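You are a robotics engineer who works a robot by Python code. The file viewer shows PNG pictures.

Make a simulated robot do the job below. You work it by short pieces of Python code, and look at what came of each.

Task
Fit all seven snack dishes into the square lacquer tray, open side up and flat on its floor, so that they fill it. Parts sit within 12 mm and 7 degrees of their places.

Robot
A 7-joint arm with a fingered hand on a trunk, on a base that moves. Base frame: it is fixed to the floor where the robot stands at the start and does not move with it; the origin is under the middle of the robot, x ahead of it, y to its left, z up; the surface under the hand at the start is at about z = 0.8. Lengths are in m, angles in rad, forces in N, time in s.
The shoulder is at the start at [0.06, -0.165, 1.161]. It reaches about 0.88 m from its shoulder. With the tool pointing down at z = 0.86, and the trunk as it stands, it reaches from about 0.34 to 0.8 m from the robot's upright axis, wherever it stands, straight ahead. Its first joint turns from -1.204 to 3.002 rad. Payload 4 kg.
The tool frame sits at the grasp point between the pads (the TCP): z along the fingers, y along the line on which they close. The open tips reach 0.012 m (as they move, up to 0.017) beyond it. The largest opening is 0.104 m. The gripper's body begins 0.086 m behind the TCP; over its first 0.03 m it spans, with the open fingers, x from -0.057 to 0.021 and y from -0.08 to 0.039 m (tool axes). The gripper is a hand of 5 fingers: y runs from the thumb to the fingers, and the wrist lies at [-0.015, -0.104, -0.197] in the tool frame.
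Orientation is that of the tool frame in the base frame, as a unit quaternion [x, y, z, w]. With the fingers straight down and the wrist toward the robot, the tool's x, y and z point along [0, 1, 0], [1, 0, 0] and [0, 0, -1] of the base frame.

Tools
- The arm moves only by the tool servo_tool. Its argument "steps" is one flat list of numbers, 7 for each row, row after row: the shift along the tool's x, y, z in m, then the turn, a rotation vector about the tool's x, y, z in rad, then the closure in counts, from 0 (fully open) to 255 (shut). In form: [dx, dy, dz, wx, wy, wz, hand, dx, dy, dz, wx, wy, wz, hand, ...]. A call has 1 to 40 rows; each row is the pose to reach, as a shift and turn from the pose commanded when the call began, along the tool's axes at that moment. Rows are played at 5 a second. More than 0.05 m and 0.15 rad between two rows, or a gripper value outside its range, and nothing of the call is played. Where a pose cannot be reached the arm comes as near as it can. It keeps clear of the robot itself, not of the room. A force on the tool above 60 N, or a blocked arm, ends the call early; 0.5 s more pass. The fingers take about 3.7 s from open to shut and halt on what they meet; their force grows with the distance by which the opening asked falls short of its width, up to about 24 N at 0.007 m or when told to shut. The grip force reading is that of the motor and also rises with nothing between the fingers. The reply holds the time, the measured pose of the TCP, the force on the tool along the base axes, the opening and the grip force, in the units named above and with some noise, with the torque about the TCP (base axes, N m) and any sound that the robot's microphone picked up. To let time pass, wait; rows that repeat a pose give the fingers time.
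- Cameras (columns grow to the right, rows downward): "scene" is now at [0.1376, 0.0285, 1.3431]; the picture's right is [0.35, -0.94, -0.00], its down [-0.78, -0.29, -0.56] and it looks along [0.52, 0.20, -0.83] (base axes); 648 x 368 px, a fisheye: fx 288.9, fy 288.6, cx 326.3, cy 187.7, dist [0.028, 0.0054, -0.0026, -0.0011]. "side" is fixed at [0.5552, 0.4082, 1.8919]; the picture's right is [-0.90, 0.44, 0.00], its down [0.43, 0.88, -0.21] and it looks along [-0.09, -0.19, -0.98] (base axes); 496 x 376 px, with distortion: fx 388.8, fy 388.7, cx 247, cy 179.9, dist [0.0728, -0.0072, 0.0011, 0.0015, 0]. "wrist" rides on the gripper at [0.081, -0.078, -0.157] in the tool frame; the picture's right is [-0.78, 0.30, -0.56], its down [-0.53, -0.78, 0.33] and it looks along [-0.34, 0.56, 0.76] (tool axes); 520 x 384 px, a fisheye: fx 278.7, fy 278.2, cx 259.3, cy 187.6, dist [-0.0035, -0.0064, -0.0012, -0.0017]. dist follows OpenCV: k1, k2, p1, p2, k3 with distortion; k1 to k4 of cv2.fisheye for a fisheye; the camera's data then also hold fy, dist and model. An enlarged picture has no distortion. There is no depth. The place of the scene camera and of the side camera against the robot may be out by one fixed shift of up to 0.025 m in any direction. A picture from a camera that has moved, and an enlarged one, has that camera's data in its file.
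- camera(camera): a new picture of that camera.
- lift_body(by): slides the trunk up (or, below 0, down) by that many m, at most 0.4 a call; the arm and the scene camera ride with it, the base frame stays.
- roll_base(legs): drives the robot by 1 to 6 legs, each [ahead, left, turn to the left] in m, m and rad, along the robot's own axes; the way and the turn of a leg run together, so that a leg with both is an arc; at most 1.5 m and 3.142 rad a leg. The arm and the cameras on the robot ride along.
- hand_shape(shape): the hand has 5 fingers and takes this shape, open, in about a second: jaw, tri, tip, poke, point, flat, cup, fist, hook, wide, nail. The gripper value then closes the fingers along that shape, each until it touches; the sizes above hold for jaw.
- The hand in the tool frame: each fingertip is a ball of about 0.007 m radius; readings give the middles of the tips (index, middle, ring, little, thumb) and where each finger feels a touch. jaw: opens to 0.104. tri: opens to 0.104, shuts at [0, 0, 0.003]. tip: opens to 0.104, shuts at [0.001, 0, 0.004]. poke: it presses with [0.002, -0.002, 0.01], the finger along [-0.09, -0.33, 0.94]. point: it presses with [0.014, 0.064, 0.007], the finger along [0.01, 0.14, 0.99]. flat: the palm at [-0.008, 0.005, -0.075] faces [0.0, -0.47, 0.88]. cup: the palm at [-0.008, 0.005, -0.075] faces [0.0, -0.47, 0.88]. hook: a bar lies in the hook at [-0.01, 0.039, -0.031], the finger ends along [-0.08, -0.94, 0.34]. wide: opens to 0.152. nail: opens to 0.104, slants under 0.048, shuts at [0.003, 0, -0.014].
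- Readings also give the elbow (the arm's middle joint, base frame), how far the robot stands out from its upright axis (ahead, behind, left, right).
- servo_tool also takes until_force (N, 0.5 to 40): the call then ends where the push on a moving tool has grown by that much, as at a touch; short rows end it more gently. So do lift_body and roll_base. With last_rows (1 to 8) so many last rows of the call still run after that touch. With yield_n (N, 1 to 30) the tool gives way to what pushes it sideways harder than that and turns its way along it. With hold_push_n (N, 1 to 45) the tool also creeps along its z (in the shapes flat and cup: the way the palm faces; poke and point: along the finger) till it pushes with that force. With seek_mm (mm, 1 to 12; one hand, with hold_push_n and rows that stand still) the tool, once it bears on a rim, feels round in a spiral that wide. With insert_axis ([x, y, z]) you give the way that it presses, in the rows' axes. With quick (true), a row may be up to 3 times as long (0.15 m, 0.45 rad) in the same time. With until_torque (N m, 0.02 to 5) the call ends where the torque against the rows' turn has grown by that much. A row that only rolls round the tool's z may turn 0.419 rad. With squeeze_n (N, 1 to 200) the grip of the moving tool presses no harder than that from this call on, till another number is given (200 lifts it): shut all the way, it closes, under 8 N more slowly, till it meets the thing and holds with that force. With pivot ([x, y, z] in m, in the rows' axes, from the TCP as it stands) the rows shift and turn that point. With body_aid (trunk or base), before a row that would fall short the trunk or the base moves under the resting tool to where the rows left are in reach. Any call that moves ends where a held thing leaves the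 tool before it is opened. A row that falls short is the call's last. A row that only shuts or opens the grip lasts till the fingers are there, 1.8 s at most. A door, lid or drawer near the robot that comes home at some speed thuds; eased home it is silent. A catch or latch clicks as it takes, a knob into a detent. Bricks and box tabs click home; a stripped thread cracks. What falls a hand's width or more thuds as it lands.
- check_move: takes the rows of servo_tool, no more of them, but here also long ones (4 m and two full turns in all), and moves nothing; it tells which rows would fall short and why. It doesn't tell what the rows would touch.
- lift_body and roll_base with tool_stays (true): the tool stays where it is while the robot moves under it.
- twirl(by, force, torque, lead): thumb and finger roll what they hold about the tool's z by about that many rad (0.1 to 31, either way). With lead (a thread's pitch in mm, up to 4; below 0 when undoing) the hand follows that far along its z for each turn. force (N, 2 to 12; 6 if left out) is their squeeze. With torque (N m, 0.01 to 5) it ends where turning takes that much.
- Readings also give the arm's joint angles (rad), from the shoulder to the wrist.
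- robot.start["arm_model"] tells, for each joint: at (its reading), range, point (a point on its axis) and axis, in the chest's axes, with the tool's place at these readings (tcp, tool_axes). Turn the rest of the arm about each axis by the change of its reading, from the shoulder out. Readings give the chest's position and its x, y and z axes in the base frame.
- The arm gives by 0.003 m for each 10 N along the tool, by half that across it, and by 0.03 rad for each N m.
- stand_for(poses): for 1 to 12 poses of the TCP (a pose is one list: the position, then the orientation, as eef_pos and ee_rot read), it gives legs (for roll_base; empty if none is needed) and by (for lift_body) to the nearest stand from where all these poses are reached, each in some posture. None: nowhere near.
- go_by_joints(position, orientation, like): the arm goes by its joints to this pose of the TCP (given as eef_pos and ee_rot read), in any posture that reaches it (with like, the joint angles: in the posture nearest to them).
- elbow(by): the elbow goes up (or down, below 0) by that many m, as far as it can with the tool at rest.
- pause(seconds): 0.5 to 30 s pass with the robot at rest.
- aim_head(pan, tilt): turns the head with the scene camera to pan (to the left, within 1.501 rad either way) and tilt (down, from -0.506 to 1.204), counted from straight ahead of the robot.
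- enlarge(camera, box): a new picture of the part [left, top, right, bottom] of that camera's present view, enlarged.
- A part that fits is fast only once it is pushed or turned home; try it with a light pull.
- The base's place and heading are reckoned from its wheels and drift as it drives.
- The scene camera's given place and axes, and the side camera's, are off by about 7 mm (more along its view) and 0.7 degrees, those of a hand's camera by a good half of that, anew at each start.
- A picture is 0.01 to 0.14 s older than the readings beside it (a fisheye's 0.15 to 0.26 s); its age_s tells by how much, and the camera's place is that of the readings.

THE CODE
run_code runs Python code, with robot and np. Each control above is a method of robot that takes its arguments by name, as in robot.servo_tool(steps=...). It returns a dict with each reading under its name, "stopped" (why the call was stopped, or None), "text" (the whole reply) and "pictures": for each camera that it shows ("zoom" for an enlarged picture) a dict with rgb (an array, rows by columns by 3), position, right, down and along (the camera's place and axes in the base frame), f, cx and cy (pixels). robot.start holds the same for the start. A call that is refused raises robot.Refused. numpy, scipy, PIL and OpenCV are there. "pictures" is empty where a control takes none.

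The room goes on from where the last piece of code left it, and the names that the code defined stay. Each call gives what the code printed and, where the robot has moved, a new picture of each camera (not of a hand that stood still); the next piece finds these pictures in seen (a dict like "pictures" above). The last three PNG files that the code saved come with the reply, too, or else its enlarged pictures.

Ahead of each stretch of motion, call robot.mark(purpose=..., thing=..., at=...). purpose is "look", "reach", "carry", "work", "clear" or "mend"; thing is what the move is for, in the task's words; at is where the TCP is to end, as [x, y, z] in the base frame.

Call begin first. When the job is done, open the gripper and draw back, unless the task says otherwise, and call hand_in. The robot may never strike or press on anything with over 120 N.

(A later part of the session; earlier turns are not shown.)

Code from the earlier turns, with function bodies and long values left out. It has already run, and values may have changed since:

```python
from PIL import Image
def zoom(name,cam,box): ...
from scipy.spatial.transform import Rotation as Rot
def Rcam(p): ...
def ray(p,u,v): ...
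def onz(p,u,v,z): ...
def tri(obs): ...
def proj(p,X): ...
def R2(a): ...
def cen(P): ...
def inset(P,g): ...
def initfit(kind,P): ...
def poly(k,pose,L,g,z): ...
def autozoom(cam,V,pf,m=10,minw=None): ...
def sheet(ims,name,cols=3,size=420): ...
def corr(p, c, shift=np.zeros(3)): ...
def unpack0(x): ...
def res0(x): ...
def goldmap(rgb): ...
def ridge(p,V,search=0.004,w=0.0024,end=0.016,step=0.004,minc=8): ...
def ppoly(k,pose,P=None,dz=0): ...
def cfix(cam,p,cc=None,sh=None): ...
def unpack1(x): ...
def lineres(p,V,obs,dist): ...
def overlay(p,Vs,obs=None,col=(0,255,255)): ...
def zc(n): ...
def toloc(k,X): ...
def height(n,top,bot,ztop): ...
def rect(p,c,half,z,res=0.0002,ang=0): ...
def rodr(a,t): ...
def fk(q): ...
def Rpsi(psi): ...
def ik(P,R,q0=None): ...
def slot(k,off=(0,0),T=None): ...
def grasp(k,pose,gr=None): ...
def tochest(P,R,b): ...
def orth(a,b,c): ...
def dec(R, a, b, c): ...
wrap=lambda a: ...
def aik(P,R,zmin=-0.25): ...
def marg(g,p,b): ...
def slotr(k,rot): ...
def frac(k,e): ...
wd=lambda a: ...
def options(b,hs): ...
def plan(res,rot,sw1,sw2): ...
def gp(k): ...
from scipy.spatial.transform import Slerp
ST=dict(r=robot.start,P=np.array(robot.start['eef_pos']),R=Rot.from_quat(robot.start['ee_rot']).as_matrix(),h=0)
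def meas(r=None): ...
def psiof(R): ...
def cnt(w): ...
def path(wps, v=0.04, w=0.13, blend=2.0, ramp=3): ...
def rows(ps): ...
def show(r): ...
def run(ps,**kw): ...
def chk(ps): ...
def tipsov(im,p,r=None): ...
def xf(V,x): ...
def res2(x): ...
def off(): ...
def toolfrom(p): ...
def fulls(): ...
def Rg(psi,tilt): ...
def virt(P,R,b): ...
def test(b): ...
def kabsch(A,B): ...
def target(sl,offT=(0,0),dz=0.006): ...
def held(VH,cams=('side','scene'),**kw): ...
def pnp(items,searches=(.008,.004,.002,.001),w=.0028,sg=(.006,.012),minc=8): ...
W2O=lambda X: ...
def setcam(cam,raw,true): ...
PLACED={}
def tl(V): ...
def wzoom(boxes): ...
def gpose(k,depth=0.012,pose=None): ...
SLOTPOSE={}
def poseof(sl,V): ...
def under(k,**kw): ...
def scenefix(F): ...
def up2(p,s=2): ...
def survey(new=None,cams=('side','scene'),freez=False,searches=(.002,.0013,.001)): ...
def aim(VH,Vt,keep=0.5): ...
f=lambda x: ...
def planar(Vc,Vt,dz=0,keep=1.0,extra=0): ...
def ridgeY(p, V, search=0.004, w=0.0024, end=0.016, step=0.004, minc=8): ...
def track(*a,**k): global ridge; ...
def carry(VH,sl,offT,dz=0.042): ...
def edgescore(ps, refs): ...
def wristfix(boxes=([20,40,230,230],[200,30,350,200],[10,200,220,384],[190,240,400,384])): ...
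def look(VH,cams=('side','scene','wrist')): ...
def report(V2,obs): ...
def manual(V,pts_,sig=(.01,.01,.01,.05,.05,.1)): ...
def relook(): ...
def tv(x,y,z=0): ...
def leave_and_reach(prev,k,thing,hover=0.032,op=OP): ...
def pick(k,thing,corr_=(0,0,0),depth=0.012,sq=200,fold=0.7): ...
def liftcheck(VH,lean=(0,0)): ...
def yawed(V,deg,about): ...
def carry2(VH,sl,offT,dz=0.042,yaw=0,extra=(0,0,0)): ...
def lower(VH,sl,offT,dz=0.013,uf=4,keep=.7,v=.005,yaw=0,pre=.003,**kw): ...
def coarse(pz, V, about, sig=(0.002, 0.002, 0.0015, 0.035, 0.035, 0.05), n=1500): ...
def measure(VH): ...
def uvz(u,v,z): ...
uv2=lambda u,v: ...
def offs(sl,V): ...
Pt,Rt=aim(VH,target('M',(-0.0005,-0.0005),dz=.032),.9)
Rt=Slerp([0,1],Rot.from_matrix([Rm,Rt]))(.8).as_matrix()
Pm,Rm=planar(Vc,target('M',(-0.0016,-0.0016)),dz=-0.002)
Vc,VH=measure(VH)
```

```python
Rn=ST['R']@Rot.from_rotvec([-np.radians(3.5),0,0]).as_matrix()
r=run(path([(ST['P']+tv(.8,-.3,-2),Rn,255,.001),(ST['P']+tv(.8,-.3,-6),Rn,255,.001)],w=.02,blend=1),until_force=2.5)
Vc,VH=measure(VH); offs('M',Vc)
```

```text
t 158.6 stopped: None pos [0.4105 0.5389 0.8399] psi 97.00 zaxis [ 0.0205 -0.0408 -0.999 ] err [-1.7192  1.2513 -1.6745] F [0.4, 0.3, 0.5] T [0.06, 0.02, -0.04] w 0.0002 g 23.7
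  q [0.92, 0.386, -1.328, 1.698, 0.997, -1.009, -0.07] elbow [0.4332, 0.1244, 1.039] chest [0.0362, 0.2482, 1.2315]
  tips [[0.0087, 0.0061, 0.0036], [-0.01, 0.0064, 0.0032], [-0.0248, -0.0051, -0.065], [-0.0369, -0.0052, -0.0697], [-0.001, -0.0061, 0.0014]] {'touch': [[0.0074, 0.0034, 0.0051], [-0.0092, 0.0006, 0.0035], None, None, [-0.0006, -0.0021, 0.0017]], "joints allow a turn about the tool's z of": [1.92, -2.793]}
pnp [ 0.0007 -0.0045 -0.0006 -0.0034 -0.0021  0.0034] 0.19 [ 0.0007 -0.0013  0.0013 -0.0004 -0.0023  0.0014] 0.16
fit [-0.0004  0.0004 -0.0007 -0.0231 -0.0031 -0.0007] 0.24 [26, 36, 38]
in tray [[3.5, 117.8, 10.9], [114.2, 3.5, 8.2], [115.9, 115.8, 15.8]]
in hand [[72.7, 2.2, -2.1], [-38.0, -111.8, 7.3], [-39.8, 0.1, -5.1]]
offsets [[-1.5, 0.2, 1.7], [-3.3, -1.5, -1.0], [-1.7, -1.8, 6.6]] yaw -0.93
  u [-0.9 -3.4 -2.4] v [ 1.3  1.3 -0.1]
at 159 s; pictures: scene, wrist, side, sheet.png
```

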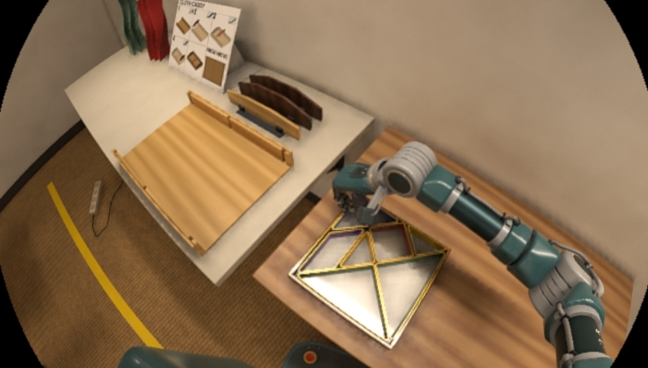

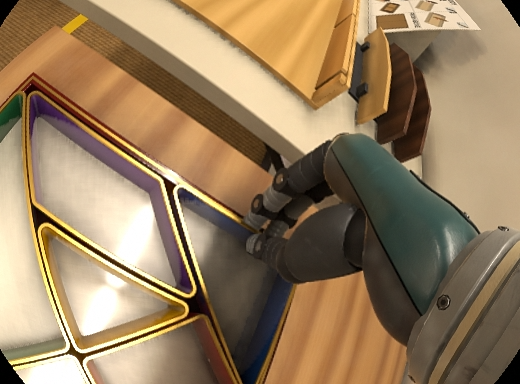

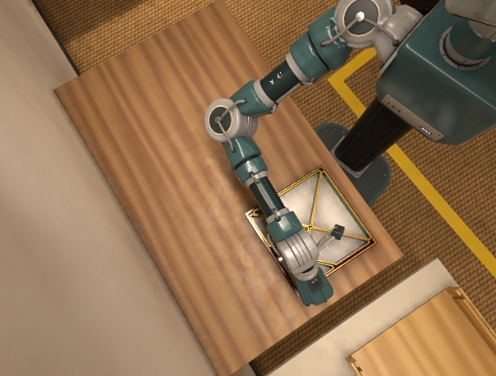

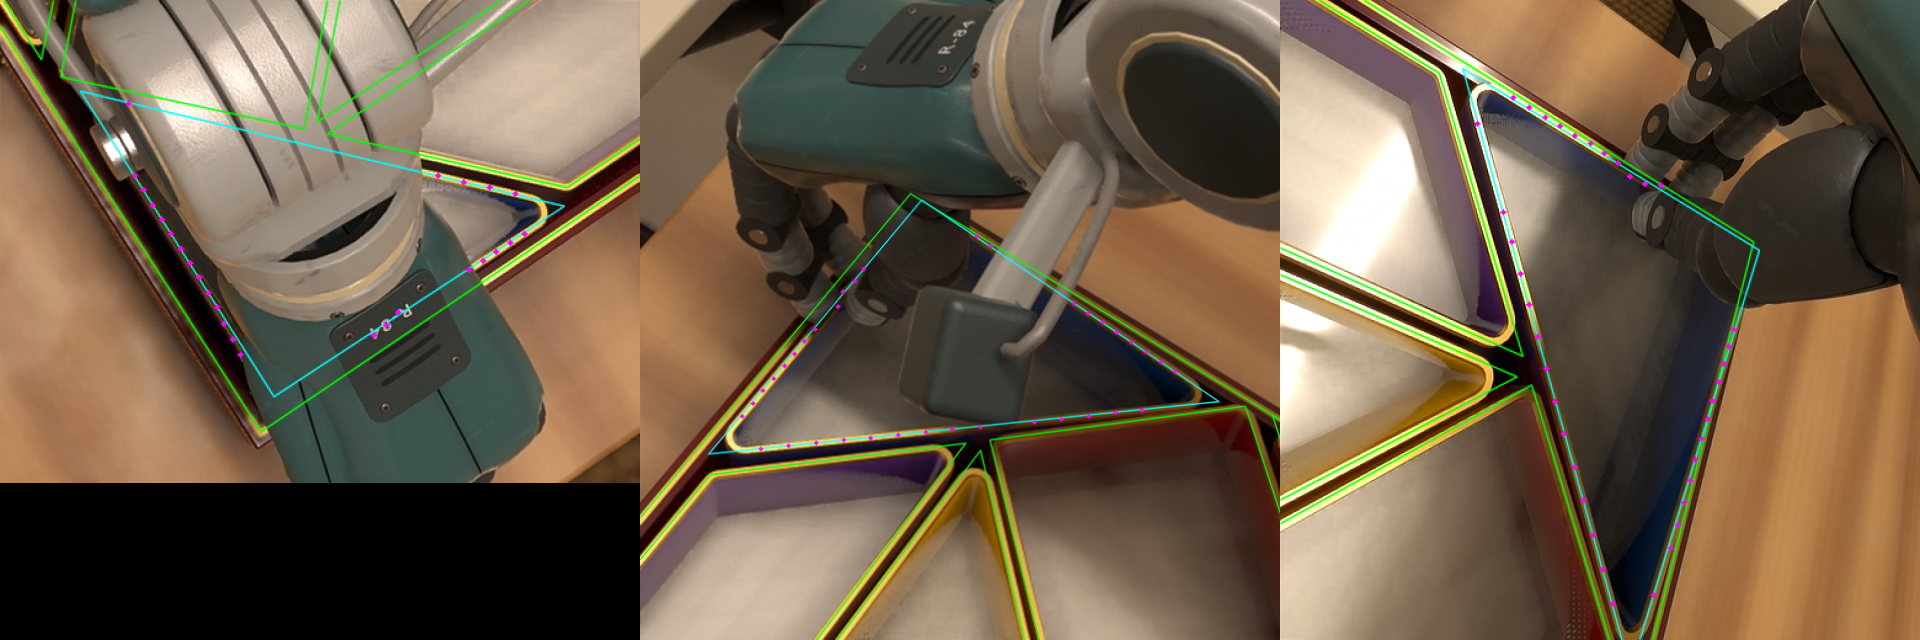

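```python
newM=poseof('M',Vc); Pe=np.array([0.49,0.22,0.97]); op=cnt(.02)
robot.mark(purpose='clear',thing='blue snack dish',at=list(Pe))
r=run([(ST['P'],ST['R'],op)])
ps_=path([(ST['P']+[0,0,.006],ST['R'],op,.004),(ST['P']+[0,0,.06],ST['R'],op,.02),(Pe,Rg(np.radians(70),0),0,.03)])
t=robot.check_move(steps=rows(ps_))['text'].split('\n')[0]; print(t)
if t.startswith('every') and not r.get('touch'):
    r=run(ps_); survey({'M':newM},freez=True)
```

```text
t 160.1 stopped: None pos [0.4103 0.5385 0.8396] psi 97.00 zaxis [ 0.0205 -0.0408 -0.999 ] err [-1.9192  0.8513 -1.9745] F [0.0, 0.1, 0.5] T [0.01, -0.03, 0.0] w 0.022 g 0.1
  q [0.922, 0.386, -1.33, 1.698, 0.995, -1.011, -0.068] elbow [0.4332, 0.1244, 1.039] chest [0.0361, 0.2481, 1.2315]
  tips [[0.0089, 0.0167, 0.0026], [-0.0096, 0.0174, 0.0044], [-0.0251, -0.0063, -0.0585], [-0.037, -0.0079, -0.0648], [0.0004, -0.0172, 0.0029]] {'mean force': [0.26, 0.1, 0.47], "joints allow a turn about the tool's z of": [1.92, -2.793]}
every row is in reach
t 164.2 stopped: None pos [0.4897 0.2208 0.9703] psi 70.08 zaxis [ 0.0059 -0.001  -1.    ] err [-0.3  0.8  0.3] F [0.3, 0.7, -0.4] T [0.01, 0.0, 0.03] w 0.1027 g 0.1
  q [0.843, 1.463, -1.03, 2.267, 1.401, -0.833, -0.023] elbow [0.3284, -0.1686, 1.2045] chest [0.0363, 0.2449, 1.2325]
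  tips [[0.0097, 0.0562, 0.003], [-0.0086, 0.0593, 0.0046], [-0.0244, -0.0074, -0.0549], [-0.0374, -0.0093, -0.0615], [-0.0004, -0.0585, 0.0015]] {"joints allow a turn about the tool's z of": [2.443, -3.316]}
scene [ 0.0002 -0.0008  0.0004  0.0005 -0.0016  0.0003] 0.06
A off mm [-1.3 -1.7] deg -0.16 z 10.2 res 0.15 [48, 48]
B off mm [-1.9 -0.8] deg -0.30 z 9.6 res 0.13 [45, 40]
S1 off mm [ 0.4 -4.7] deg -0.15 z 10.0 res 0.27 [38, 38]
P off mm [-0.2 -3.7] deg -0.06 z 8.9 res 0.30 [54, 44]
S2 off mm [ 1.1 -6.1] deg -0.09 z 12.3 res 0.14 [27, 38]
Q off mm [ 0.3 -4.6] deg 0.22 z 10.7 res 0.40 [48, 48]
M off mm [-1.6 -2.1] deg 0.28 z 10.0 res 0.32 [41, 48]
at 164 s; pictures: scene, wrist, side, survey.png
```

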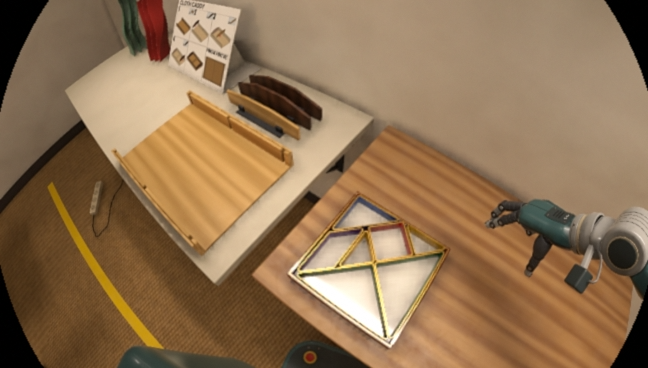

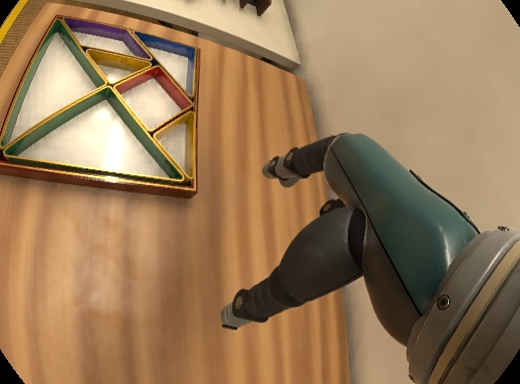

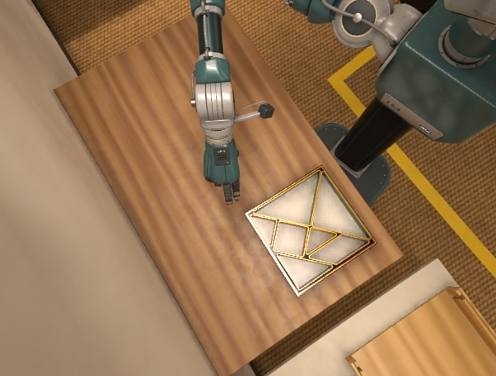

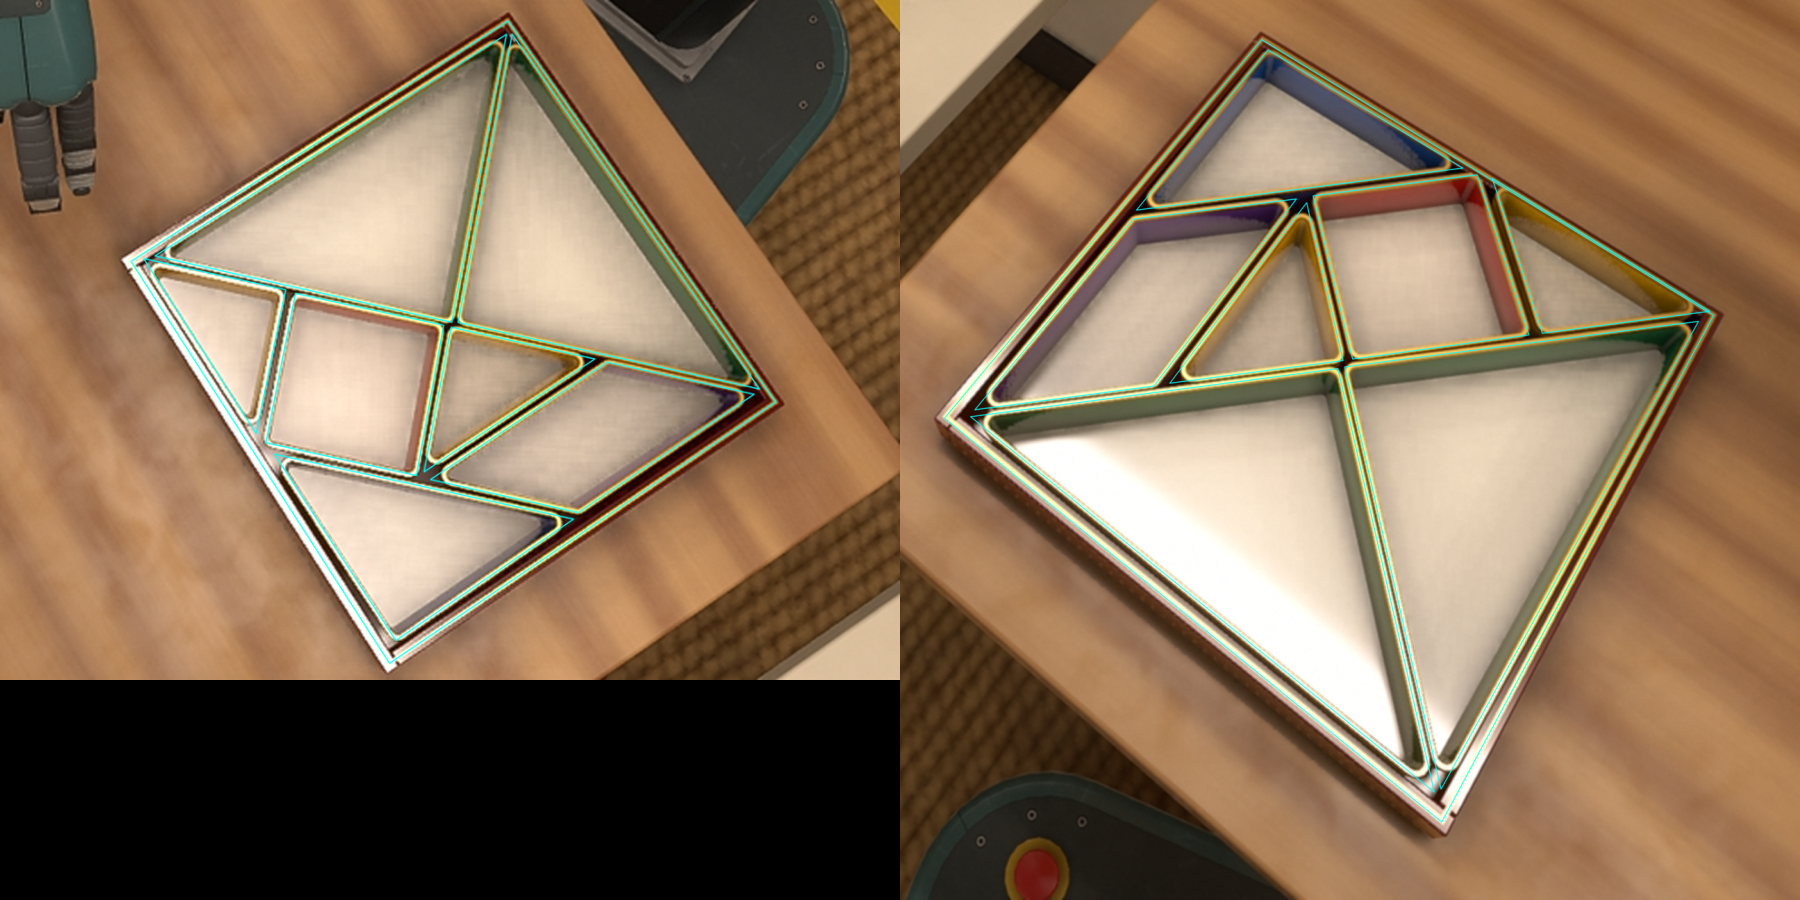

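```python
for sl in SLOTPOSE: PLACED[sl]=ppoly(sl,SLOTPOSE[sl],dz=.0099)
cw,e=wristfix(boxes=([0,5,115,110],[90,20,210,120],[0,80,120,195],[90,90,210,205])); print(cw,e)
F=fulls(); cs,_,_=scenefix(F); V=PLACED['S2']
pz=[corr(cfix(c,autozoom(c,V,F[c],m=12 if c=='wrist' else 6)),k) for c,k in (('side',np.zeros(6)),('scene',cs),('wrist',cw))]; ST['pz']=pz
sheet([p['rgb'] for p in pz]+[overlay(p,list(PLACED.values())) for p in pz],'sheet.png',cols=3,size=640)
Image.fromarray(up2(robot.enlarge(camera='wrist',box=[20,10,210,200])['pictures']['zoom'])['rgb']).save('a.png')
```

```text
[-0.0009 -0.0035  0.0004 -0.0003 -0.0014  0.0015] 0.24124613746755857
at 164 s; pictures: sheet.png, a.png
```

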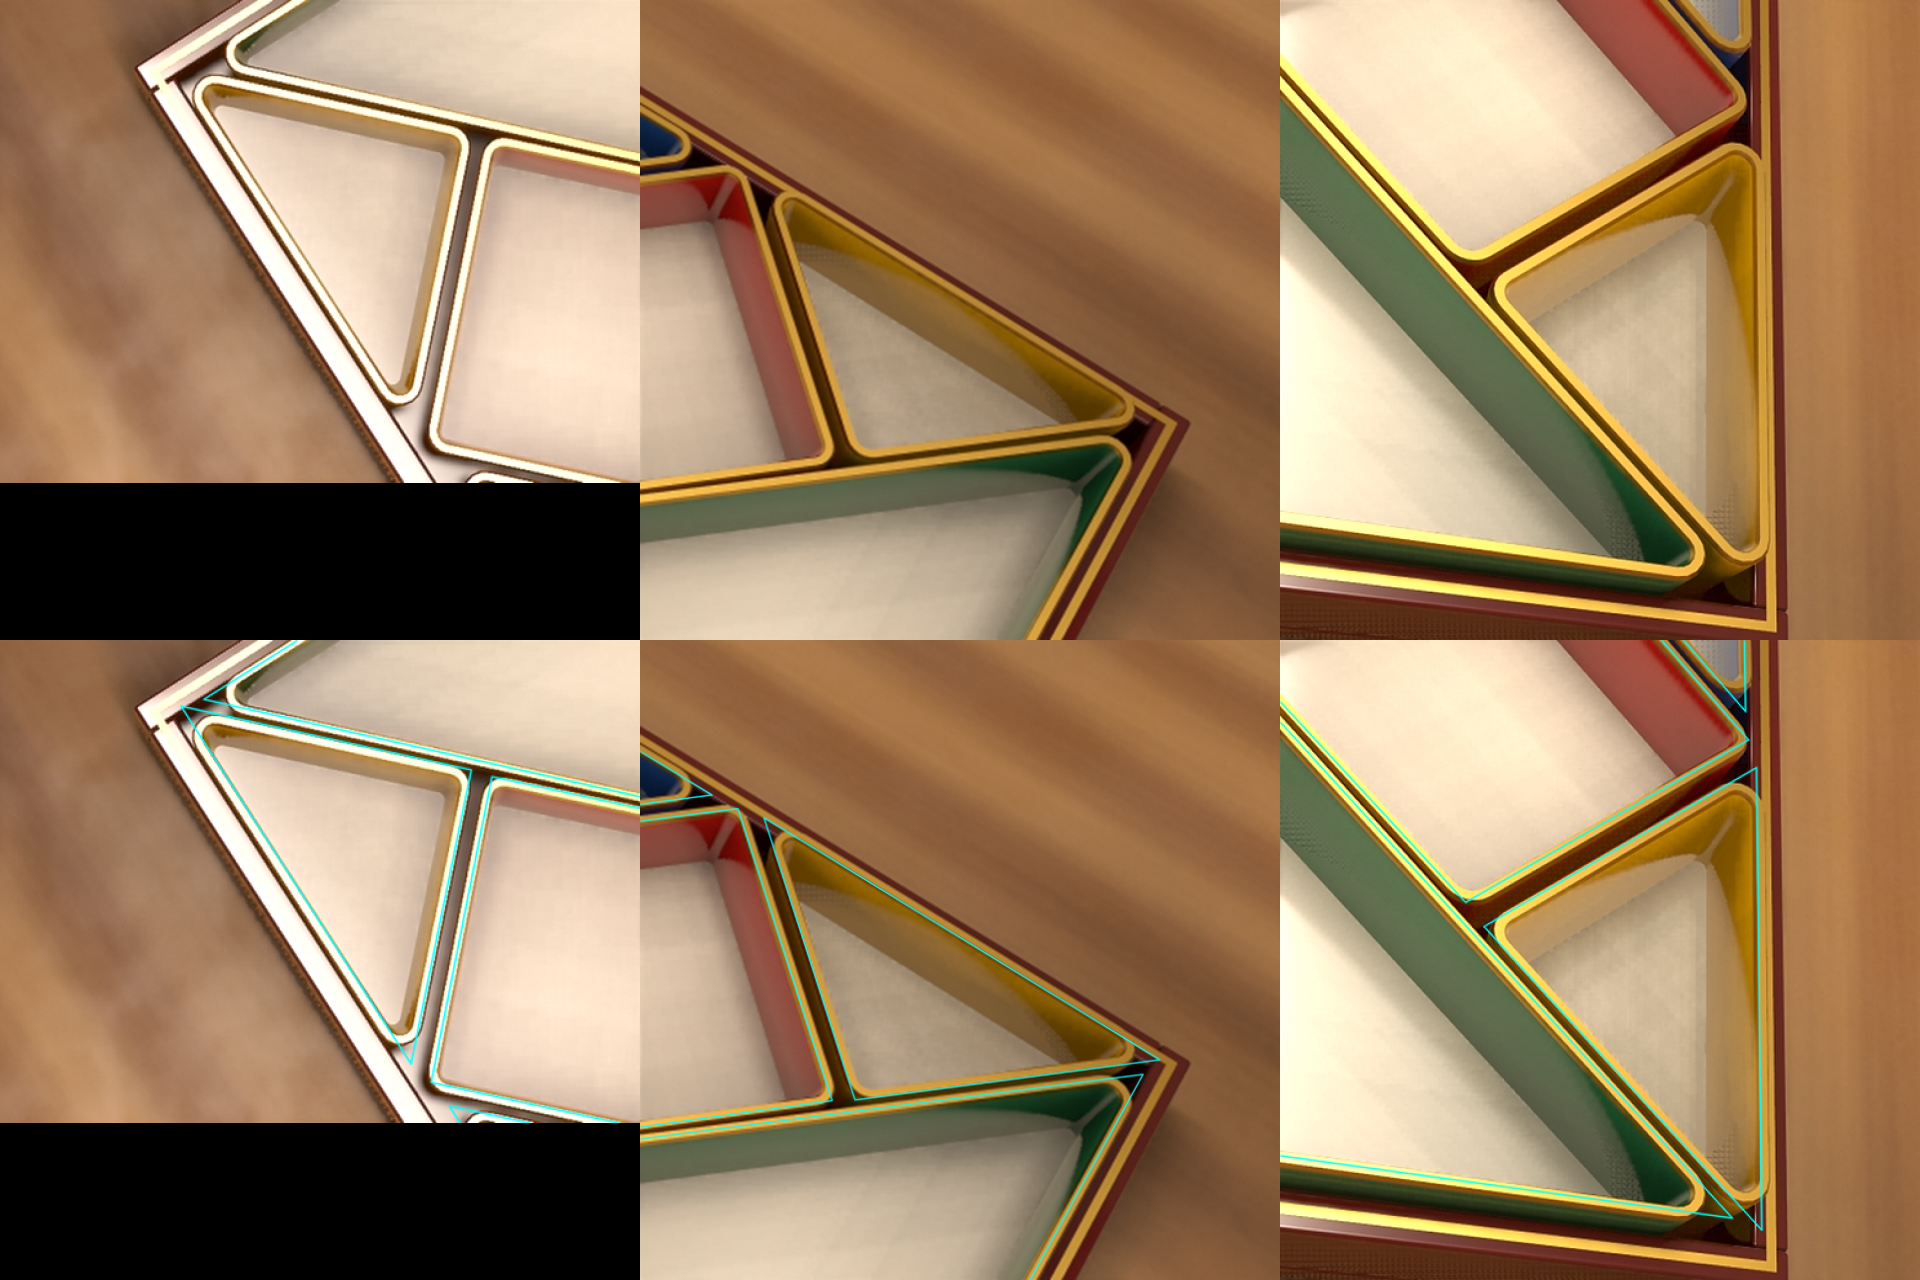

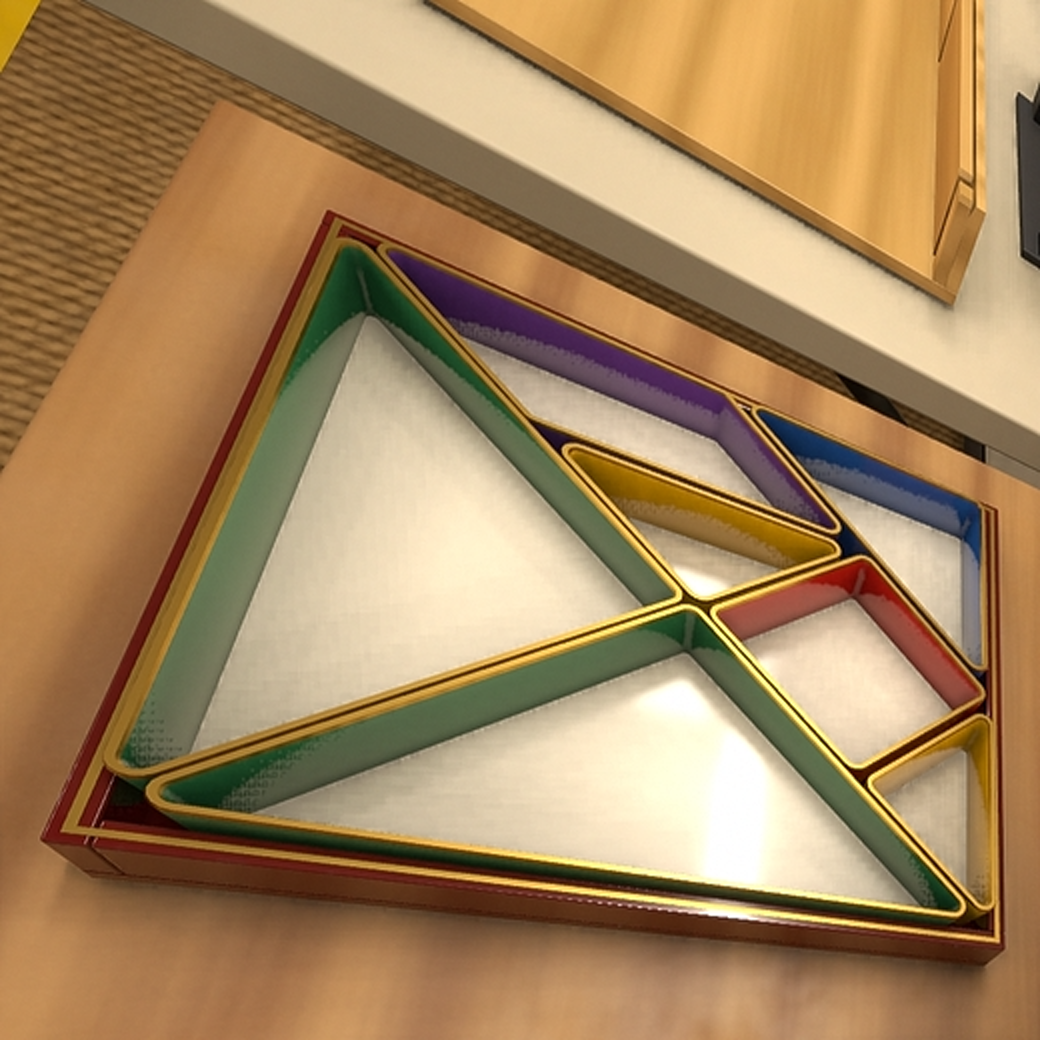

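Request:
hand_in()

```text
Handed in.
```

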